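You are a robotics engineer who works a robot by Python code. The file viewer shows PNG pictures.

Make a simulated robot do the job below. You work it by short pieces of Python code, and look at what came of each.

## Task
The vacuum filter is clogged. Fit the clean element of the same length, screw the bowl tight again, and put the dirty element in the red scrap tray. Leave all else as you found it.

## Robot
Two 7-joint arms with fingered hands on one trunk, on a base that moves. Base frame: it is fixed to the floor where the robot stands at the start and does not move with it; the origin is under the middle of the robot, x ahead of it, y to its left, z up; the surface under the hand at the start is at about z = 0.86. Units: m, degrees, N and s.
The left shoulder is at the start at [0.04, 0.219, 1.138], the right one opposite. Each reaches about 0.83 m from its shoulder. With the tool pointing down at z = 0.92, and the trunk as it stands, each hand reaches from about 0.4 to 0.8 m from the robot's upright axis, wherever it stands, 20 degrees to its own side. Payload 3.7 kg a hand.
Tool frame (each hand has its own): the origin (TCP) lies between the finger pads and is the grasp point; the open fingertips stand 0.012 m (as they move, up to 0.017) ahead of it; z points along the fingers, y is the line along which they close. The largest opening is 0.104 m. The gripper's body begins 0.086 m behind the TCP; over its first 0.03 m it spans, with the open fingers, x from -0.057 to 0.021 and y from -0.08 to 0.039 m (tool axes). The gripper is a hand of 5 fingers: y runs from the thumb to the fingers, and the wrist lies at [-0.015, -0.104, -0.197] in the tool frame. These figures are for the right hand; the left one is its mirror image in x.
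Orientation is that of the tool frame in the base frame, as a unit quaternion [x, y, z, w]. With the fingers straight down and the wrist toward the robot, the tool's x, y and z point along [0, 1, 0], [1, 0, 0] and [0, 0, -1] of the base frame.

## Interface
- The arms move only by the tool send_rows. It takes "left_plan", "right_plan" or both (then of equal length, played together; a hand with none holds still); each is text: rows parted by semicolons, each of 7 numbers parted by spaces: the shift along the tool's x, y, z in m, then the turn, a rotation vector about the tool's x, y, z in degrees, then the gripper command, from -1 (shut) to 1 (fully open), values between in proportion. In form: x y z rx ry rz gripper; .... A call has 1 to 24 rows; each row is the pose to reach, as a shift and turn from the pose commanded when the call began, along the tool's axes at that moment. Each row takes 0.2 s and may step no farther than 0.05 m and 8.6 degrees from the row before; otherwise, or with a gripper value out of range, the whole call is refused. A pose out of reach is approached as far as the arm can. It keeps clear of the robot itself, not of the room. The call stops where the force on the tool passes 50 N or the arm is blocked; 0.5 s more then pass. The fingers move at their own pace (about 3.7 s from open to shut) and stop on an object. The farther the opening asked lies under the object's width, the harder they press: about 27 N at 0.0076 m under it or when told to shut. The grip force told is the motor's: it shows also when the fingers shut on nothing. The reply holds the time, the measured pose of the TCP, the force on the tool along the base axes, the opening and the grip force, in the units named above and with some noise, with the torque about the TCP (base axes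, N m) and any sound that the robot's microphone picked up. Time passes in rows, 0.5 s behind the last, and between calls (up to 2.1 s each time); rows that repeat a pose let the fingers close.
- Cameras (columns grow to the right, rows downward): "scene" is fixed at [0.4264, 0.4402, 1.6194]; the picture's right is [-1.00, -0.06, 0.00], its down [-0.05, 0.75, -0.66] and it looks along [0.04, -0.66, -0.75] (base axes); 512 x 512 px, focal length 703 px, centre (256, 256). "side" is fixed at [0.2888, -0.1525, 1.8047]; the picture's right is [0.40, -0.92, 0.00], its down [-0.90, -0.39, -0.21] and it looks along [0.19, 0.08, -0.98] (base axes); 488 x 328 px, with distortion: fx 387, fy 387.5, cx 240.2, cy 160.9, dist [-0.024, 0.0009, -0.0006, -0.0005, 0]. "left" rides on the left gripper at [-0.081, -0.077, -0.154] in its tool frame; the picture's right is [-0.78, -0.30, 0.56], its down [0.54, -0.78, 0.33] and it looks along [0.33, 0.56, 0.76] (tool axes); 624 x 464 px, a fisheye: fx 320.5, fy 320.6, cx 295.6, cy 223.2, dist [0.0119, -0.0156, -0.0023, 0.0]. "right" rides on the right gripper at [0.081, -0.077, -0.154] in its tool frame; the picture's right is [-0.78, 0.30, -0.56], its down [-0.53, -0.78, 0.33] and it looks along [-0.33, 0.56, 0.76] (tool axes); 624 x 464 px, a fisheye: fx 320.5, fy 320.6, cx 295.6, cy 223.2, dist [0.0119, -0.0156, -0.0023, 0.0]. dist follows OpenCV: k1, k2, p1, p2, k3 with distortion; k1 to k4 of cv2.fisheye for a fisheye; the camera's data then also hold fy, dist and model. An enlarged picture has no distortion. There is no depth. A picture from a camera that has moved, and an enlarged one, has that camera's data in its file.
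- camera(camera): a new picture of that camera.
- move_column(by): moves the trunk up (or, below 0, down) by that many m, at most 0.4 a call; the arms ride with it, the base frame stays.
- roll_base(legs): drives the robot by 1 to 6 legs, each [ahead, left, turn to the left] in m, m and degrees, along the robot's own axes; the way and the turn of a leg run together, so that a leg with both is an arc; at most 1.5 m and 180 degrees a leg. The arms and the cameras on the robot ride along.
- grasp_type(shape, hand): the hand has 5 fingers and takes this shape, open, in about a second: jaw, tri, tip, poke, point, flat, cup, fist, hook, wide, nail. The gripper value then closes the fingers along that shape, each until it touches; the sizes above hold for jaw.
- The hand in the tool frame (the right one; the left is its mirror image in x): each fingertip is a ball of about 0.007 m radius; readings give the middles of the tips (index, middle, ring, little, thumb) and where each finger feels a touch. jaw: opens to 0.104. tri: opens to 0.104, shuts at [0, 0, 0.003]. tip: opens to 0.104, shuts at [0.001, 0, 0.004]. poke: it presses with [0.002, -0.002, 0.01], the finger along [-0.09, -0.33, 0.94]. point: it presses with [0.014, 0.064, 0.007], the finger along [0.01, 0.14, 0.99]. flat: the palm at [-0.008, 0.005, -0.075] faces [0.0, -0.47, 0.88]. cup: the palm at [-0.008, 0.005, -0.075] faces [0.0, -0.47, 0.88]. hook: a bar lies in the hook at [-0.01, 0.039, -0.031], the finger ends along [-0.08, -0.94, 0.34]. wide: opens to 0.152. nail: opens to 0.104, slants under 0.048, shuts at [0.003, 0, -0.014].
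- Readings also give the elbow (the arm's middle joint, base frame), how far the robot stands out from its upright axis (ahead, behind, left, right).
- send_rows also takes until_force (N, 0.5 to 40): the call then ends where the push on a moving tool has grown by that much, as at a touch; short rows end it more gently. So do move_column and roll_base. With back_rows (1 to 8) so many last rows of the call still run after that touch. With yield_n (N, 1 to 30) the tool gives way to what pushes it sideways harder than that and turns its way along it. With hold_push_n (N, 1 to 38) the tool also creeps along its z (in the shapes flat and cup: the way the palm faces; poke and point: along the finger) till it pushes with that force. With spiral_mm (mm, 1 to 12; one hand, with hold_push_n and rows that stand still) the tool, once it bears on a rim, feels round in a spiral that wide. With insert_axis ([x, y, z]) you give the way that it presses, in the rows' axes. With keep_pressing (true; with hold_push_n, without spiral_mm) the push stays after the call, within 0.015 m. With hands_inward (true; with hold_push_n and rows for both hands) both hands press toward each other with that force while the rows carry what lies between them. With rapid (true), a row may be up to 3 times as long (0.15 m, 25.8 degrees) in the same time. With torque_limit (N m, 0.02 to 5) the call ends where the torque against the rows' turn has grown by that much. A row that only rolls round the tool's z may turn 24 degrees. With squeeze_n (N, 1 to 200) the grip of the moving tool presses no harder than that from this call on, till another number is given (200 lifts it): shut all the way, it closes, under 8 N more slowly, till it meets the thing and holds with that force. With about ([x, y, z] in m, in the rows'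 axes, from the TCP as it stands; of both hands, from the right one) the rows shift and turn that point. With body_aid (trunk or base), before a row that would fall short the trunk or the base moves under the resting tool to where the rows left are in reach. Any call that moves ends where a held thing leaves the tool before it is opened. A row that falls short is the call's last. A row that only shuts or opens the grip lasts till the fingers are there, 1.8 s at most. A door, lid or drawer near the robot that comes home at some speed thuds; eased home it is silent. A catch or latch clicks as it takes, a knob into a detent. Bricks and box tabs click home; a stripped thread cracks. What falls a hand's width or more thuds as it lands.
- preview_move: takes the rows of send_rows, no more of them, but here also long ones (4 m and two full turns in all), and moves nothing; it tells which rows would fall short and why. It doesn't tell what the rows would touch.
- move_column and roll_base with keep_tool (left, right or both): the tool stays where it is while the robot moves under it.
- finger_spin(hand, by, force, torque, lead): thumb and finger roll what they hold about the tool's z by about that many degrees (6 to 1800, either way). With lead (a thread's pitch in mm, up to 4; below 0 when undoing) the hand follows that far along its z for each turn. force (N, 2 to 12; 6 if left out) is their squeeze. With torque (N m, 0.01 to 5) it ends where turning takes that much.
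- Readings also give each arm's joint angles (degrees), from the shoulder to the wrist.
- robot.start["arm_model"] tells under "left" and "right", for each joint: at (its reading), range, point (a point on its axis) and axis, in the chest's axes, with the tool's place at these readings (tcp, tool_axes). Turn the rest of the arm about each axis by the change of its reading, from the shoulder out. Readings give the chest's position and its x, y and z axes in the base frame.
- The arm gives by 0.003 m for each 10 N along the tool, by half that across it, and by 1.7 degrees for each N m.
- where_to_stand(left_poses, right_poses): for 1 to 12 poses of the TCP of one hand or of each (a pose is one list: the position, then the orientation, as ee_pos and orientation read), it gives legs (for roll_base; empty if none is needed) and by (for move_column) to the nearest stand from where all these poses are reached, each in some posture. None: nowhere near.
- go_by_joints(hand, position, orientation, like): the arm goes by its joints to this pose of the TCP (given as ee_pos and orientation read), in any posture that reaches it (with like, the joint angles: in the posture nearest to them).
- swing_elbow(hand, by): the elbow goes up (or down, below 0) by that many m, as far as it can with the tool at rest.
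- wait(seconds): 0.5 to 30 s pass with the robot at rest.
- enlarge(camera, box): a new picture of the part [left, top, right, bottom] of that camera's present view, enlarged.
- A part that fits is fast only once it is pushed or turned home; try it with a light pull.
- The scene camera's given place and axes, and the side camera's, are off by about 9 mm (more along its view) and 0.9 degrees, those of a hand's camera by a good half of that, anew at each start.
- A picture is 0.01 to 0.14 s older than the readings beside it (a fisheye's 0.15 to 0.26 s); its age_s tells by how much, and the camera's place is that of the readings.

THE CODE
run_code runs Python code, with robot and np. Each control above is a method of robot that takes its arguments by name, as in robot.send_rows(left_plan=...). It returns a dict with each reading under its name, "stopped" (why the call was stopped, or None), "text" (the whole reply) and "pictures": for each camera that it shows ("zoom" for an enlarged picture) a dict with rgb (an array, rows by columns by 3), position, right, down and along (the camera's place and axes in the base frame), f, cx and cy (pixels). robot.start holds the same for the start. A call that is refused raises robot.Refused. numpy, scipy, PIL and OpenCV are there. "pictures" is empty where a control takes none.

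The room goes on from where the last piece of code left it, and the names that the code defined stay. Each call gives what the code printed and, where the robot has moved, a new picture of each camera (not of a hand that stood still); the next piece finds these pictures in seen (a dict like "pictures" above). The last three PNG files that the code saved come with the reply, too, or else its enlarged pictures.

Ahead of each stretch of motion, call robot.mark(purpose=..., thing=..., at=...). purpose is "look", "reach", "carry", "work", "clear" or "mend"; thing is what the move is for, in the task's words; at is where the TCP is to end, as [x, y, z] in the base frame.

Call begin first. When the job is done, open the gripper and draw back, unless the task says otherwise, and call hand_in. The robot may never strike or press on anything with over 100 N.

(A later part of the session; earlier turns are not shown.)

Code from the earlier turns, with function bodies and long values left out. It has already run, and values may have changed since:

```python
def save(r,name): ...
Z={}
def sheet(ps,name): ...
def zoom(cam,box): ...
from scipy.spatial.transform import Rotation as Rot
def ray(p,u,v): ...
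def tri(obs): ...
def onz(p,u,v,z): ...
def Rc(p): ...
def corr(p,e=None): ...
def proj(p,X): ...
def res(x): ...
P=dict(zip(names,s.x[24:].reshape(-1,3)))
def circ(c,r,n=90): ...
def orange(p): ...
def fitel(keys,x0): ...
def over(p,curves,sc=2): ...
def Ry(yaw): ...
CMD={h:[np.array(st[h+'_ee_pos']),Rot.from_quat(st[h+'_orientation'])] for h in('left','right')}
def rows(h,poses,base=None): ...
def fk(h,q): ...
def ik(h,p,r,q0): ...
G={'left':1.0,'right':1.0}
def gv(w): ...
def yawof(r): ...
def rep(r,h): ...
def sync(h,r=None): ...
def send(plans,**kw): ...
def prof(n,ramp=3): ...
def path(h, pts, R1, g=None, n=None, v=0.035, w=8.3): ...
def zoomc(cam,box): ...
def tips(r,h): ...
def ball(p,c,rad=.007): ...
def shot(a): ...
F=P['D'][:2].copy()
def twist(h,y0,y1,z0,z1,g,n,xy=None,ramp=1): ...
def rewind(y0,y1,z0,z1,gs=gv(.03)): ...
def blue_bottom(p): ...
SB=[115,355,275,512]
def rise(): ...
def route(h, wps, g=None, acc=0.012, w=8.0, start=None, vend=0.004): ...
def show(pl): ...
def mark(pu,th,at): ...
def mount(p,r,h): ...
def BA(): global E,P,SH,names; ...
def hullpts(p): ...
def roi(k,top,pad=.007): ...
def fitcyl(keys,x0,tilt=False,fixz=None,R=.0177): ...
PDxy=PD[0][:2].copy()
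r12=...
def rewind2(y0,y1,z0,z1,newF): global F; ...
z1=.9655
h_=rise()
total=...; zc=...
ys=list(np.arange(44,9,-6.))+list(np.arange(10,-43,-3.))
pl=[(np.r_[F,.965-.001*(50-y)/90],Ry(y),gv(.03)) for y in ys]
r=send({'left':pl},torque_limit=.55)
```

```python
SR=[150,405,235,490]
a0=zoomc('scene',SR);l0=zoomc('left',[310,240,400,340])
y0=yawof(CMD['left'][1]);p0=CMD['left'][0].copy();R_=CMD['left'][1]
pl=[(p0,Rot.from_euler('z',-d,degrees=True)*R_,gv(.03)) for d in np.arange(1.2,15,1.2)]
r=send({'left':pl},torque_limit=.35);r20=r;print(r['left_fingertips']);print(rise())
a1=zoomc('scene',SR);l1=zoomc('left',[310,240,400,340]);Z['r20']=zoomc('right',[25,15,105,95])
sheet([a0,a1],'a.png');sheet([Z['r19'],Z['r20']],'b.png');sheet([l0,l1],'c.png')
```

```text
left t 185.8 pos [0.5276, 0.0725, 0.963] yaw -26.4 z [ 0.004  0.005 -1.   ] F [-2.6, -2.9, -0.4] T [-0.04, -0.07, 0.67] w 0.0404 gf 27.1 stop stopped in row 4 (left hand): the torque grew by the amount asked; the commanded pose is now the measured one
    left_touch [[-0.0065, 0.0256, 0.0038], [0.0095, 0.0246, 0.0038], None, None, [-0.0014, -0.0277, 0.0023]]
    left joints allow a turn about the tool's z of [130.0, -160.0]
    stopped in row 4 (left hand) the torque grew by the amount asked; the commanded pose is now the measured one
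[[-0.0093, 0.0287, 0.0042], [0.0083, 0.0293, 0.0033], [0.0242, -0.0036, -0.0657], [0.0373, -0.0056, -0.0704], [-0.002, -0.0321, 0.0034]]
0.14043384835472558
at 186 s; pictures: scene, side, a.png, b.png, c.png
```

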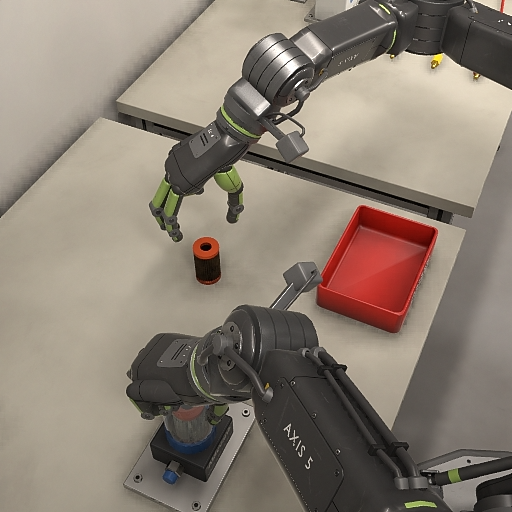

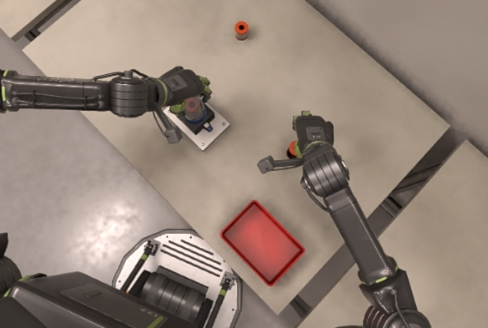

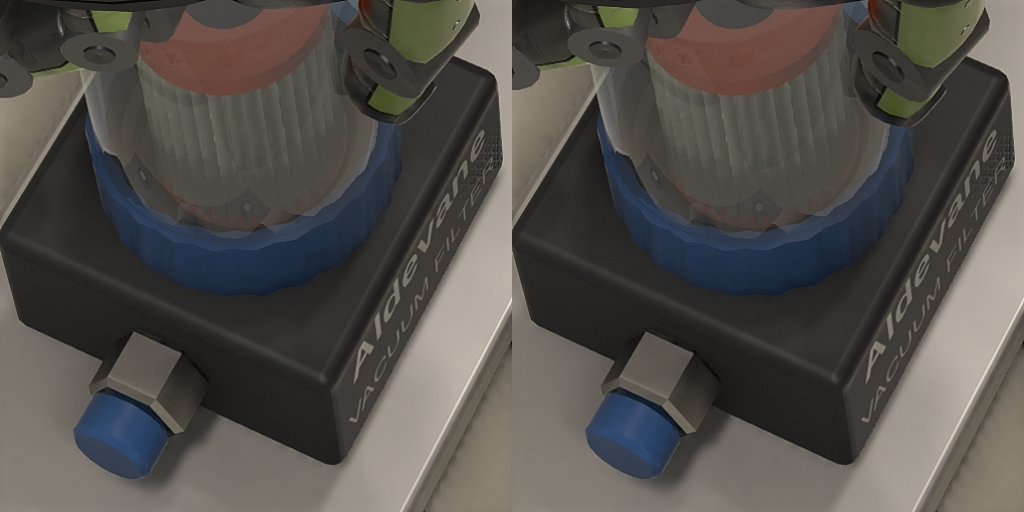

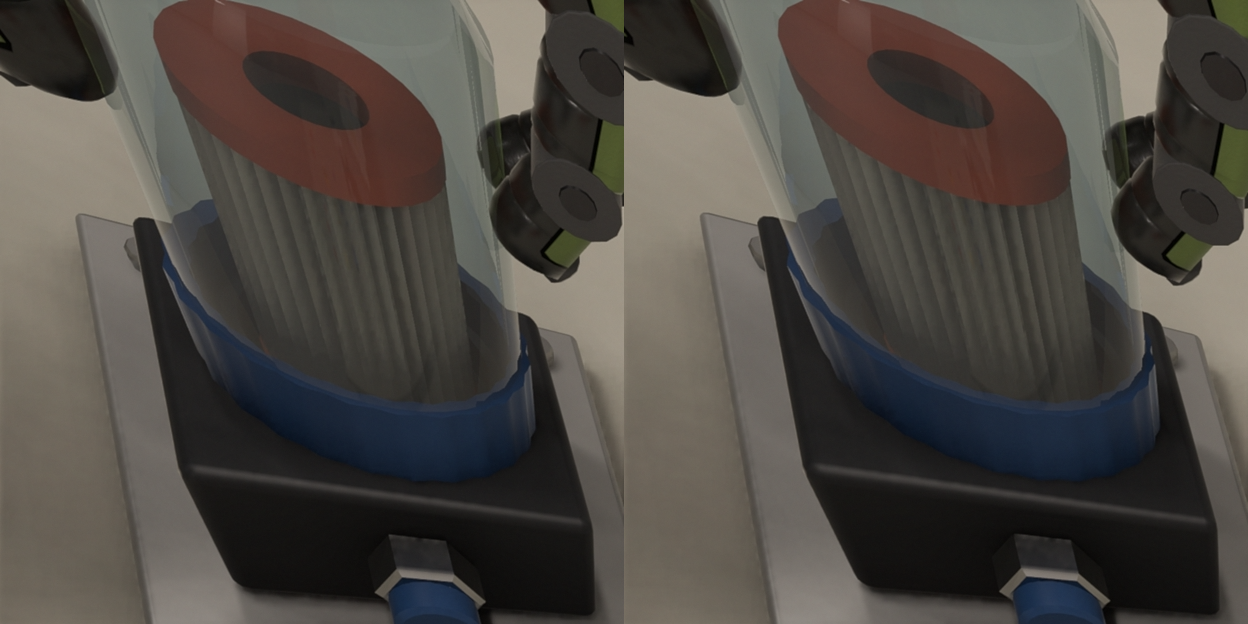

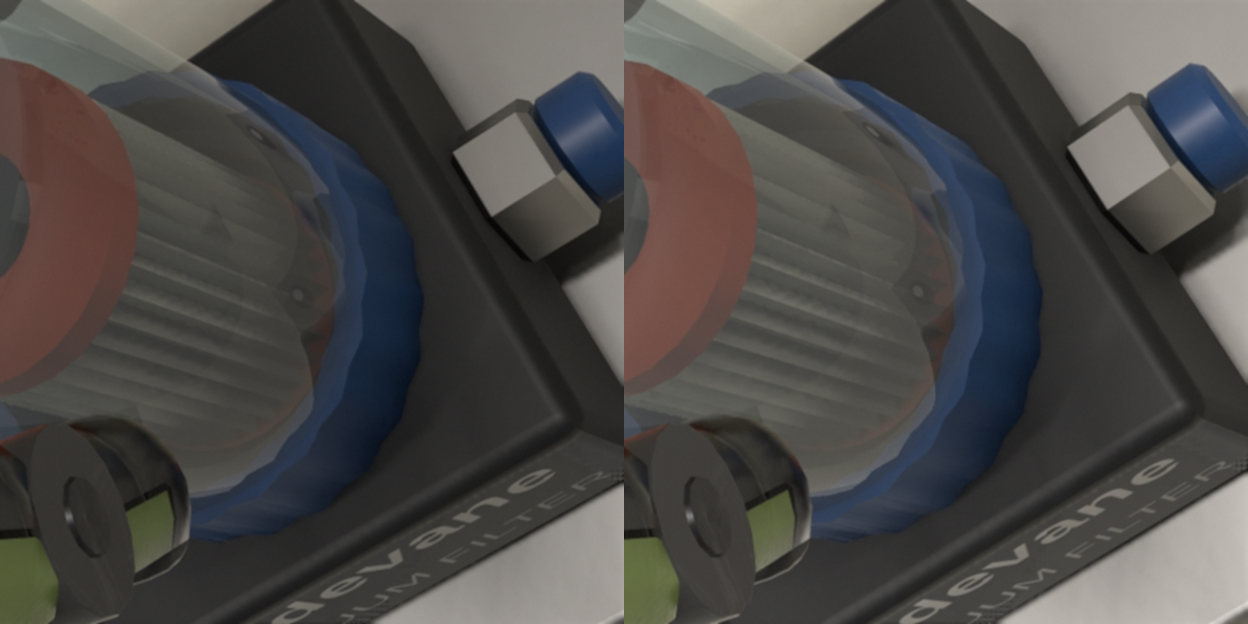

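```python
from scipy.ndimage import map_coordinates,gaussian_filter
def scal(p):
    q=corr(p);a=p['rgb'].astype(float);m=gaussian_filter(a[...,2]-a[...,0],.8);th=np.radians(np.arange(40,160,.5));rr=np.arange(.025,.032,.00005);out=[]
    for t in th:
        uv=proj(q,np.c_[P['D'][0]+rr*np.cos(t),P['D'][1]+rr*np.sin(t),0*rr+.9065])-.5;v=map_coordinates(m,[uv[:,1],uv[:,0]],order=1)
        hi,lo=v[:20].mean(),v[-20:].mean();out.append(rr[0]+np.sum((v-lo)/(hi-lo))*.00005)
    out=np.array(out);o=out-np.polyval(np.polyfit(th,out,3),th)
    c={n:np.sum(o*np.exp(-1j*n*th)) for n in range(16,32)};n=max(c,key=lambda k:abs(c[k]))
    return n,round(-np.degrees(np.angle(c[24]))/24,2),round(out.mean()*1000,3)
print(scal(Z['sf']),scal(a0),scal(a1))
TP=np.array([.318,-.185])
for y in(-40,-50,-60,-70):
    print(y,robot.preview_move(right_plan=rows('right',[(np.r_[PDxy,.985],Ry(10),0),(np.r_[(TP+PDxy)/2,.985],Ry(y*.7),0),(np.r_[TP,.98],Ry(y),0),(np.r_[TP,.912],Ry(y),0),(np.r_[TP,1.0],Ry(y),0)]))['text'])
```

```text
(24, np.float64(-6.39), np.float64(27.881)) (24, np.float64(-2.6), np.float64(27.866)) (24, np.float64(-2.59), np.float64(27.878))
-40 right hand would fall short: row 3, 4, 5 (row 3: joint 4, 6 at its end (1 is at the shoulder); short by 0.023 m and 2.0 degrees; the last pose is in reach with the trunk moved by -0.05 m; with body_aid the robot looks for a place from which the rows are in reach)
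right fingertips at the last pose, as now bent (base frame): [[0.352, -0.201, 0.997], [0.341, -0.214, 0.997], [0.296, -0.198, 1.057], [0.288, -0.206, 1.063], [0.288, -0.159, 0.998]]
-50 right hand would fall short: row 4, 5 (row 4: joint 4 at its end (1 is at the shoulder); short by 0.045 m and 0.0 degrees; another posture of the arm reaches the last pose; with body_aid the robot looks for a place from which the rows are in reach)
right fingertips at the last pose, as now bent (base frame): [[0.348, -0.207, 0.997], [0.335, -0.217, 0.997], [0.294, -0.194, 1.057], [0.285, -0.201, 1.063], [0.293, -0.155, 0.998]]
-60 every row is in reach
right fingertips at the last pose, as now bent (base frame): [[0.344, -0.211, 0.997], [0.329, -0.22, 0.997], [0.292, -0.19, 1.057], [0.282, -0.195, 1.063], [0.299, -0.151, 0.998]]
-70 every row is in reach
right fingertips at the last pose, as now bent (base frame): [[0.339, -0.216, 0.997], [0.323, -0.221, 0.997], [0.292, -0.186, 1.057], [0.281, -0.188, 1.063], [0.305, -0.148, 0.998]]
at 186 s; pictures: scene, side
```

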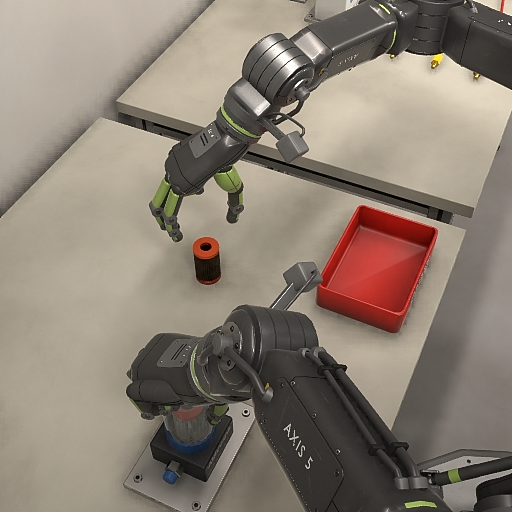

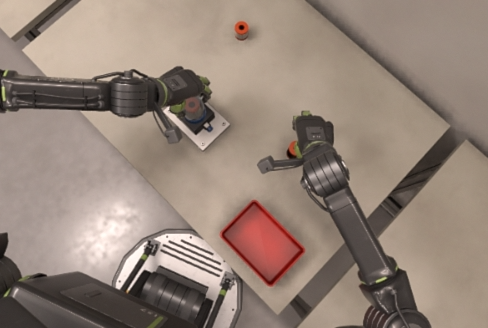

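```python
LEND=np.array([.53,.2,1.1])
mark('clear','filter bowl',LEND)
p0=CMD['left'][0].copy();R_=CMD['left'][1]
pl=[(p0,R_,gv(.075))]+route('left',[(np.r_[F,1.04],Ry(-26),.022,.025),(LEND,Ry(-15),.035,0)],gv(.104))
pv=robot.preview_move(left_plan=rows('left',pl))['text'];print(pv)
if pv.startswith('every'):
    r=send({'left':pl})
    Z['s21']=zoomc('scene',SB);sheet([Z['sf'],Z['s21']],'a.png')
    Z['r21']=zoomc('right',[190,250,300,360]);Z['r21'].pop('roi',None);print(fitcyl(['r21'],np.r_[PDxy,.92],fixz=.92),PDxy,r['right_ee_pos'],CMD['right'][0])
    over(Z['r21'],[(circ([*PDxy,.92],.0177),'cyan'),(circ([*PDxy,.86],.0177),'cyan')],1).save('b.png')
    mark('reach','dirty element',np.r_[PDxy,.91])
    CMD['right'][0]=(np.array(r['right_ee_pos'])+r12['right_ee_pos'])/2
    pl=route('right',[(np.r_[PDxy+[0,-.0007],.91],Ry(5),.02,0)],gv(.056));pl+=[(pl[-1][0],pl[-1][1],gv(.015))]
    r=send({'right':pl},squeeze_n=14)
```

```text
every row is in reach
left fingertips at the last pose, as now bent (base frame): [[0.559, 0.183, 1.097], [0.564, 0.201, 1.097], [0.537, 0.225, 1.167], [0.54, 0.237, 1.172], [0.503, 0.207, 1.098]]
left t 189.8 pos [0.5354, 0.1993, 1.1017] yaw -16.3 z [ 0.004 -0.002 -1.   ] F [-0.4, -0.8, -0.9] T [-0.02, -0.01, 0.03] w 0.0983 gf 0.1 stop None
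    left joints allow a turn about the tool's z of [110.0, -140.0]
(array([ 0.542 , -0.1906,  0.92  ]), None, np.float64(56.60425673801152)) [ 0.5399 -0.1887] [0.539, -0.1878, 0.966] [ 0.5399 -0.1887  0.965 ]
right t 193.1 pos [0.5379, -0.1882, 0.9089] yaw 4.9 z [ 0.003  0.003 -1.   ] F [0.1, 0.3, 0.7] T [0.02, 0.01, -0.01] w 0.0266 gf 14.1 stop None
    right_touch [[0.0056, 0.0161, 0.004], [-0.0068, 0.0152, 0.0048], None, None, [-0.0001, -0.0179, 0.0032]]
    right joints allow a turn about the tool's z of [310.0, -30.0]
at 193 s; pictures: scene, right, left, side, a.png, b.png
```

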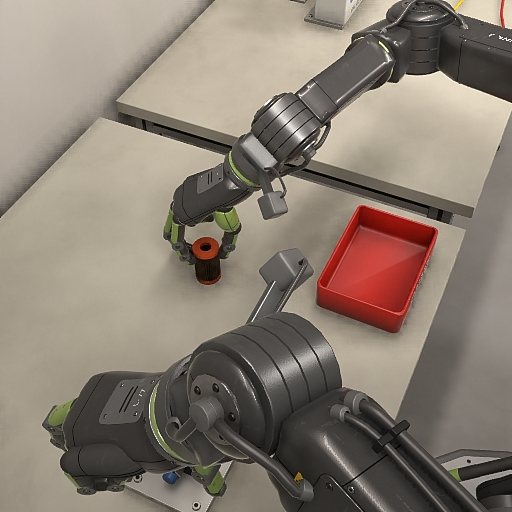

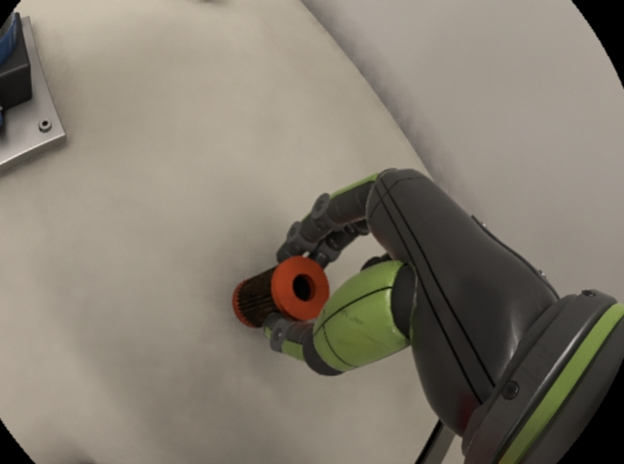

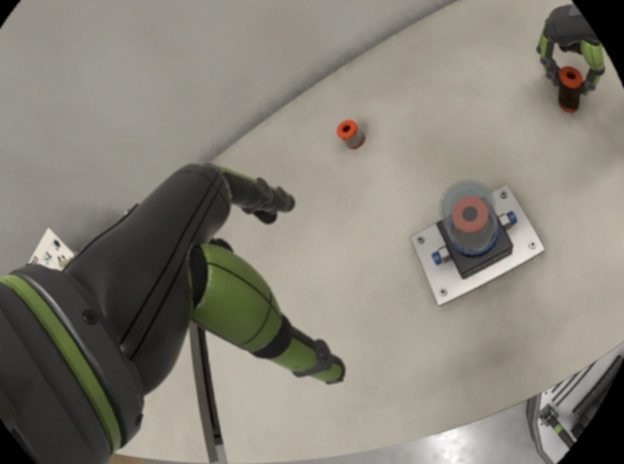

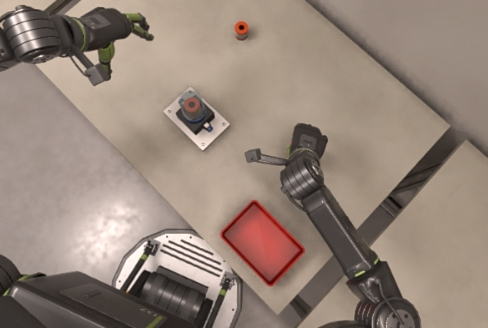

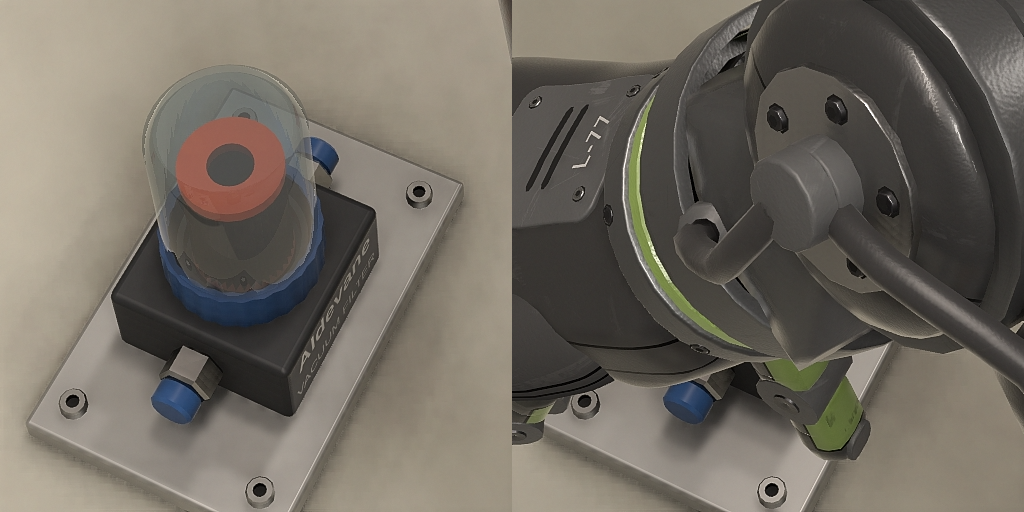

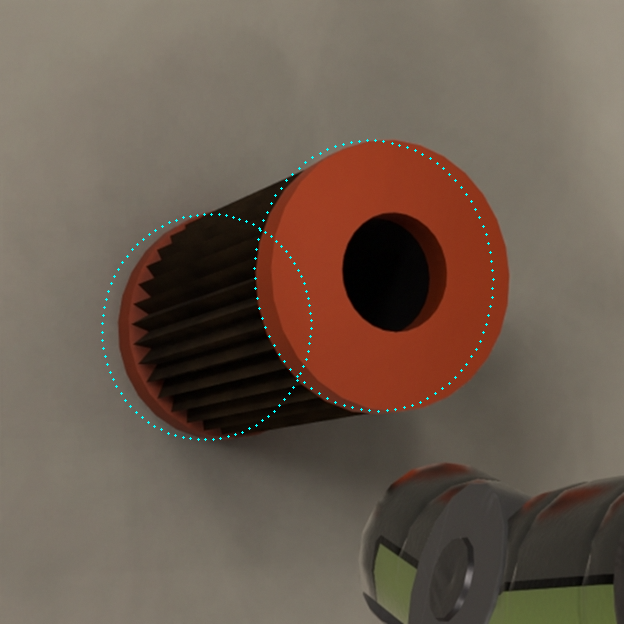

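```python
TP=np.array([.311,-.19])
mark('carry','dirty element (to the red scrap tray)',np.r_[TP,.912])
pl=route('right',[(np.r_[PDxy,.985],Ry(-5),.022,.05),(np.r_[TP,.985],Ry(-70),.035,.03),(np.r_[TP,.924],Ry(-70),.02,0)]);show(pl)
pv=robot.preview_move(right_plan=rows('right',pl+[(np.r_[TP,.906],Ry(-70),0)]))['text'];print(pv)
if pv.startswith('every'):
    r=send({'right':pl});print(r['right_joint angles'],r['right_elbow'])
    if r['stopped'] is None:
        r=send({'right':[(np.r_[TP,z],Ry(-70),G['right']) for z in(.921,.918,.916,.9145,.913,.9115,.910,.9085,.907,.9055)]},until_force=2.5)
```

```text
[ 0.5399 -0.1894  0.9187] 3.8
[ 0.5399 -0.1892  0.9374] 1.3
[ 0.5365 -0.189   0.9578] -1.8
[ 0.5253 -0.1889  0.9744] -6.1
[ 0.5074 -0.1889  0.9831] -13.7
[ 0.4828 -0.1891  0.985 ] -21.2
[ 0.4562 -0.1892  0.985 ] -28.8
[ 0.4297 -0.1893  0.985 ] -36.3
[ 0.4031 -0.1895  0.985 ] -43.8
[ 0.3766 -0.1896  0.985 ] -51.4
[ 0.35   -0.1898  0.985 ] -58.9
[ 0.3261 -0.1899  0.9824] -66.5
[ 0.3132 -0.19    0.9691] -70.0
[ 0.311  -0.19    0.9505] -70.0
[ 0.311  -0.19    0.9327] -70.0
[ 0.311 -0.19   0.924] -70.0
every row is in reach
right fingertips at the last pose, as now bent (base frame): [[0.326, -0.205, 0.901], [0.309, -0.211, 0.901], [0.285, -0.192, 0.969], [0.274, -0.196, 0.975], [0.303, -0.167, 0.902]]
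right t 196.7 pos [0.3111, -0.1893, 0.923] yaw -70.1 z [-0.001 -0.006 -1.   ] F [-0.3, 1.2, 0.3] T [-0.02, 0.0, 0.02] w 0.0266 gf 14.6 stop None
    right_touch [[0.0058, 0.0156, 0.0042], [-0.0058, 0.0161, 0.0045], None, None, [-0.0003, -0.0183, 0.003]]
    right joints allow a turn about the tool's z of [220.0, -10.0]
[113.2, 28.7, -117.3, 138.9, -90.8, 101.9, -4.8] [0.3077, -0.3547, 1.2438]
right t 198.7 pos [0.3101, -0.1892, 0.912] yaw -70.1 z [-0.001 -0.006 -1.   ] F [-0.4, -0.7, 0.7] T [0.0, 0.0, 0.0] w 0.0277 gf 14.5 stop stopped in row 8 (right hand): the force on the tool changed by as much as was asked; the commanded pose now lies on the row's line, as far along as the tool got
    right_touch [[0.0062, 0.0156, 0.004], [-0.0074, 0.016, 0.0046], None, None, [-0.0005, -0.0182, 0.0031]]
    right joints allow a turn about the tool's z of [220.0, -10.0]
    stopped in row 8 (right hand) the force on the tool changed by as much as was asked; the commanded pose now lies on the row's line, as far along as the tool got
at 199 s; pictures: scene, right, side
```

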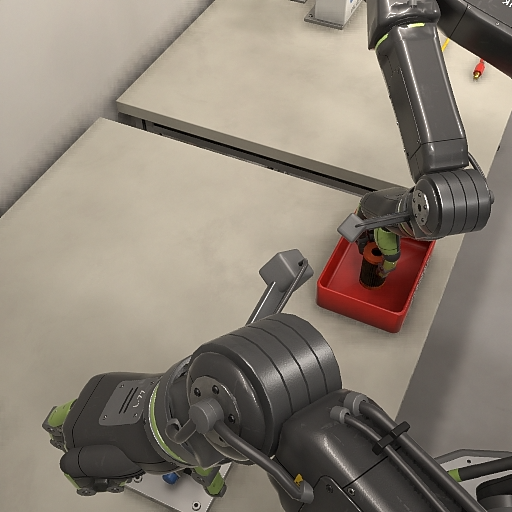

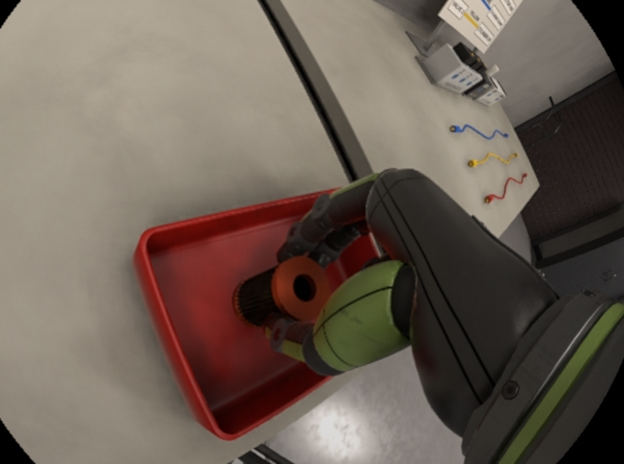

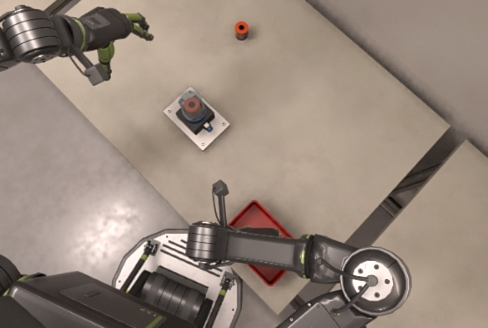

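```python
REND=np.array([.44,-.23,1.07])
mark('clear','dirty element',REND)
p0=CMD['right'][0].copy();R_=CMD['right'][1]
rt=route('right',[(np.r_[TP,.99],Ry(-70),.022,.035),(REND,Ry(-35),.035,0)],gv(.058))
pl=[(p0,R_,gv(.058))]+[(p,q,g if p[2]<.96 else 1.0) for p,q,g in rt]
pv=robot.preview_move(right_plan=rows('right',pl))['text'];print(pv)
if pv.startswith('every'):
    r=send({'right':pl})
    sheet([zoomc('left',[405,165,545,305]),zoomc('side',[155,80,235,160])],'a.png');sheet([zoomc('scene',[305,195,450,340])],'b.png')
    Z['dA2']=zoomc('side',[211,0,271,60]);sheet([Z['dA'],Z['dA2']],'c.png')
```

```text
every row is in reach
right fingertips at the last pose, as now bent (base frame): [[0.461, -0.234, 1.067], [0.452, -0.249, 1.067], [0.423, -0.249, 1.135], [0.414, -0.257, 1.141], [0.422, -0.217, 1.067]]
right t 202.3 pos [0.4401, -0.232, 1.0721] yaw -35.0 z [ 0.001  0.003 -1.   ] F [0.3, 0.0, -0.5] T [-0.01, -0.01, 0.02] w 0.0978 gf 0.1 stop None
    right joints allow a turn about the tool's z of [280.0, -70.0]
at 205 s; pictures: scene, right, side, a.png, b.png, c.png
```

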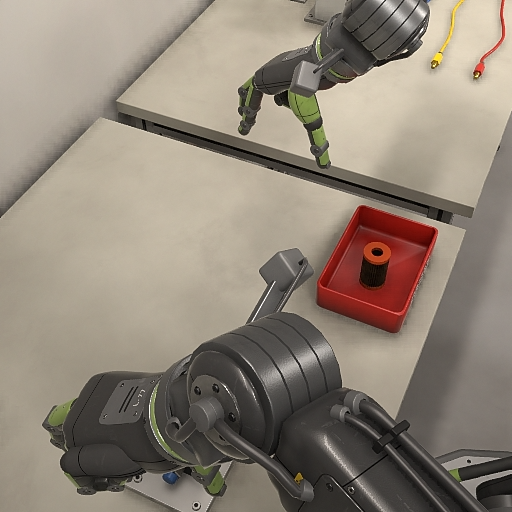

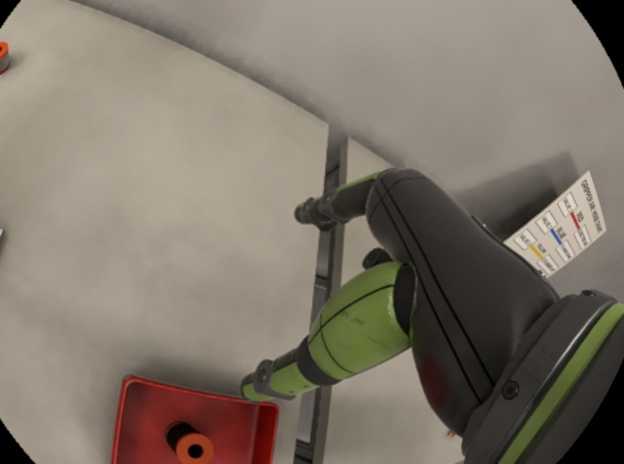

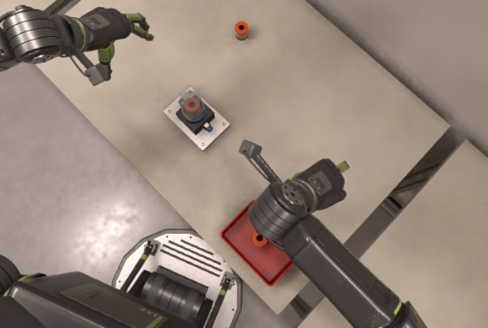

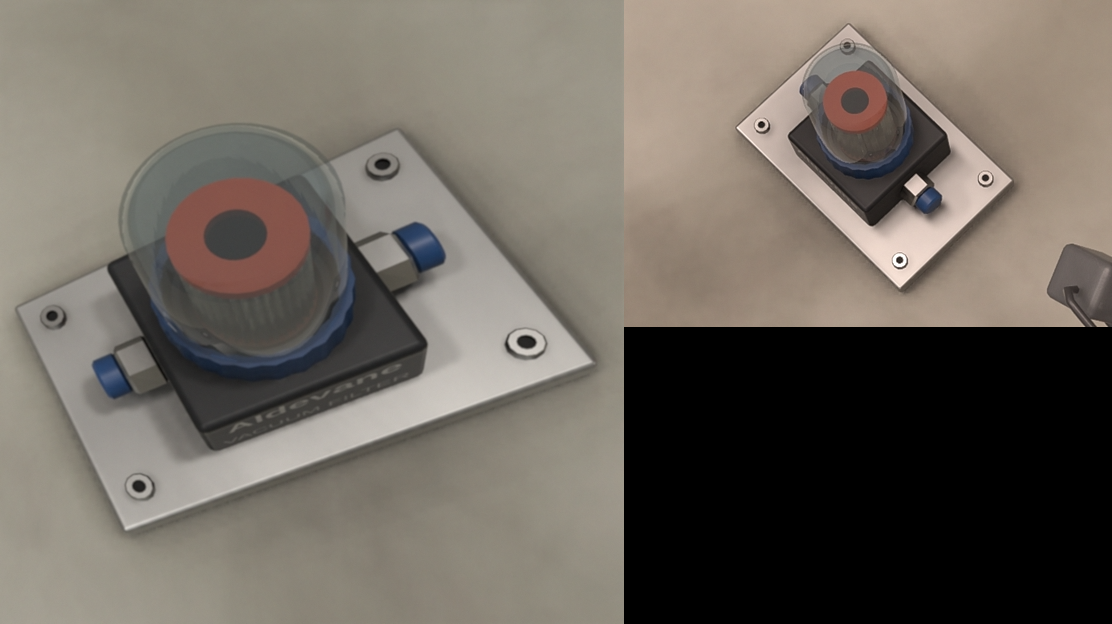

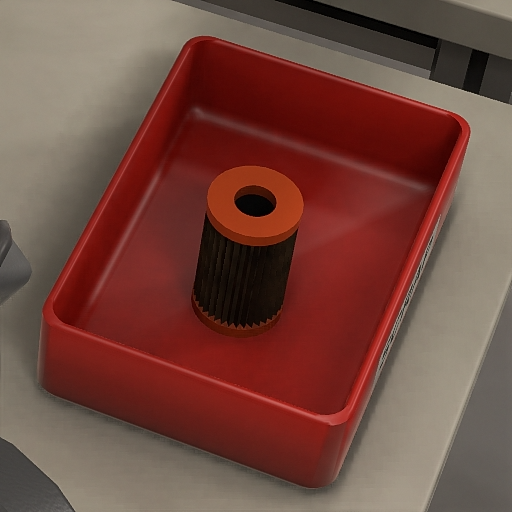

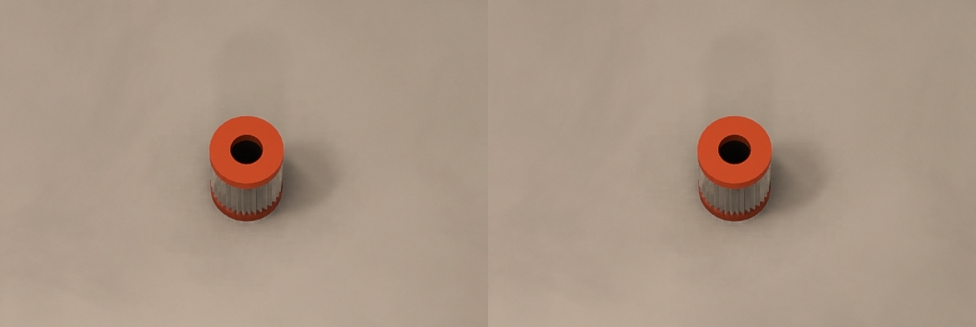

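Request:
hand_in()

```text
Handed in.
```

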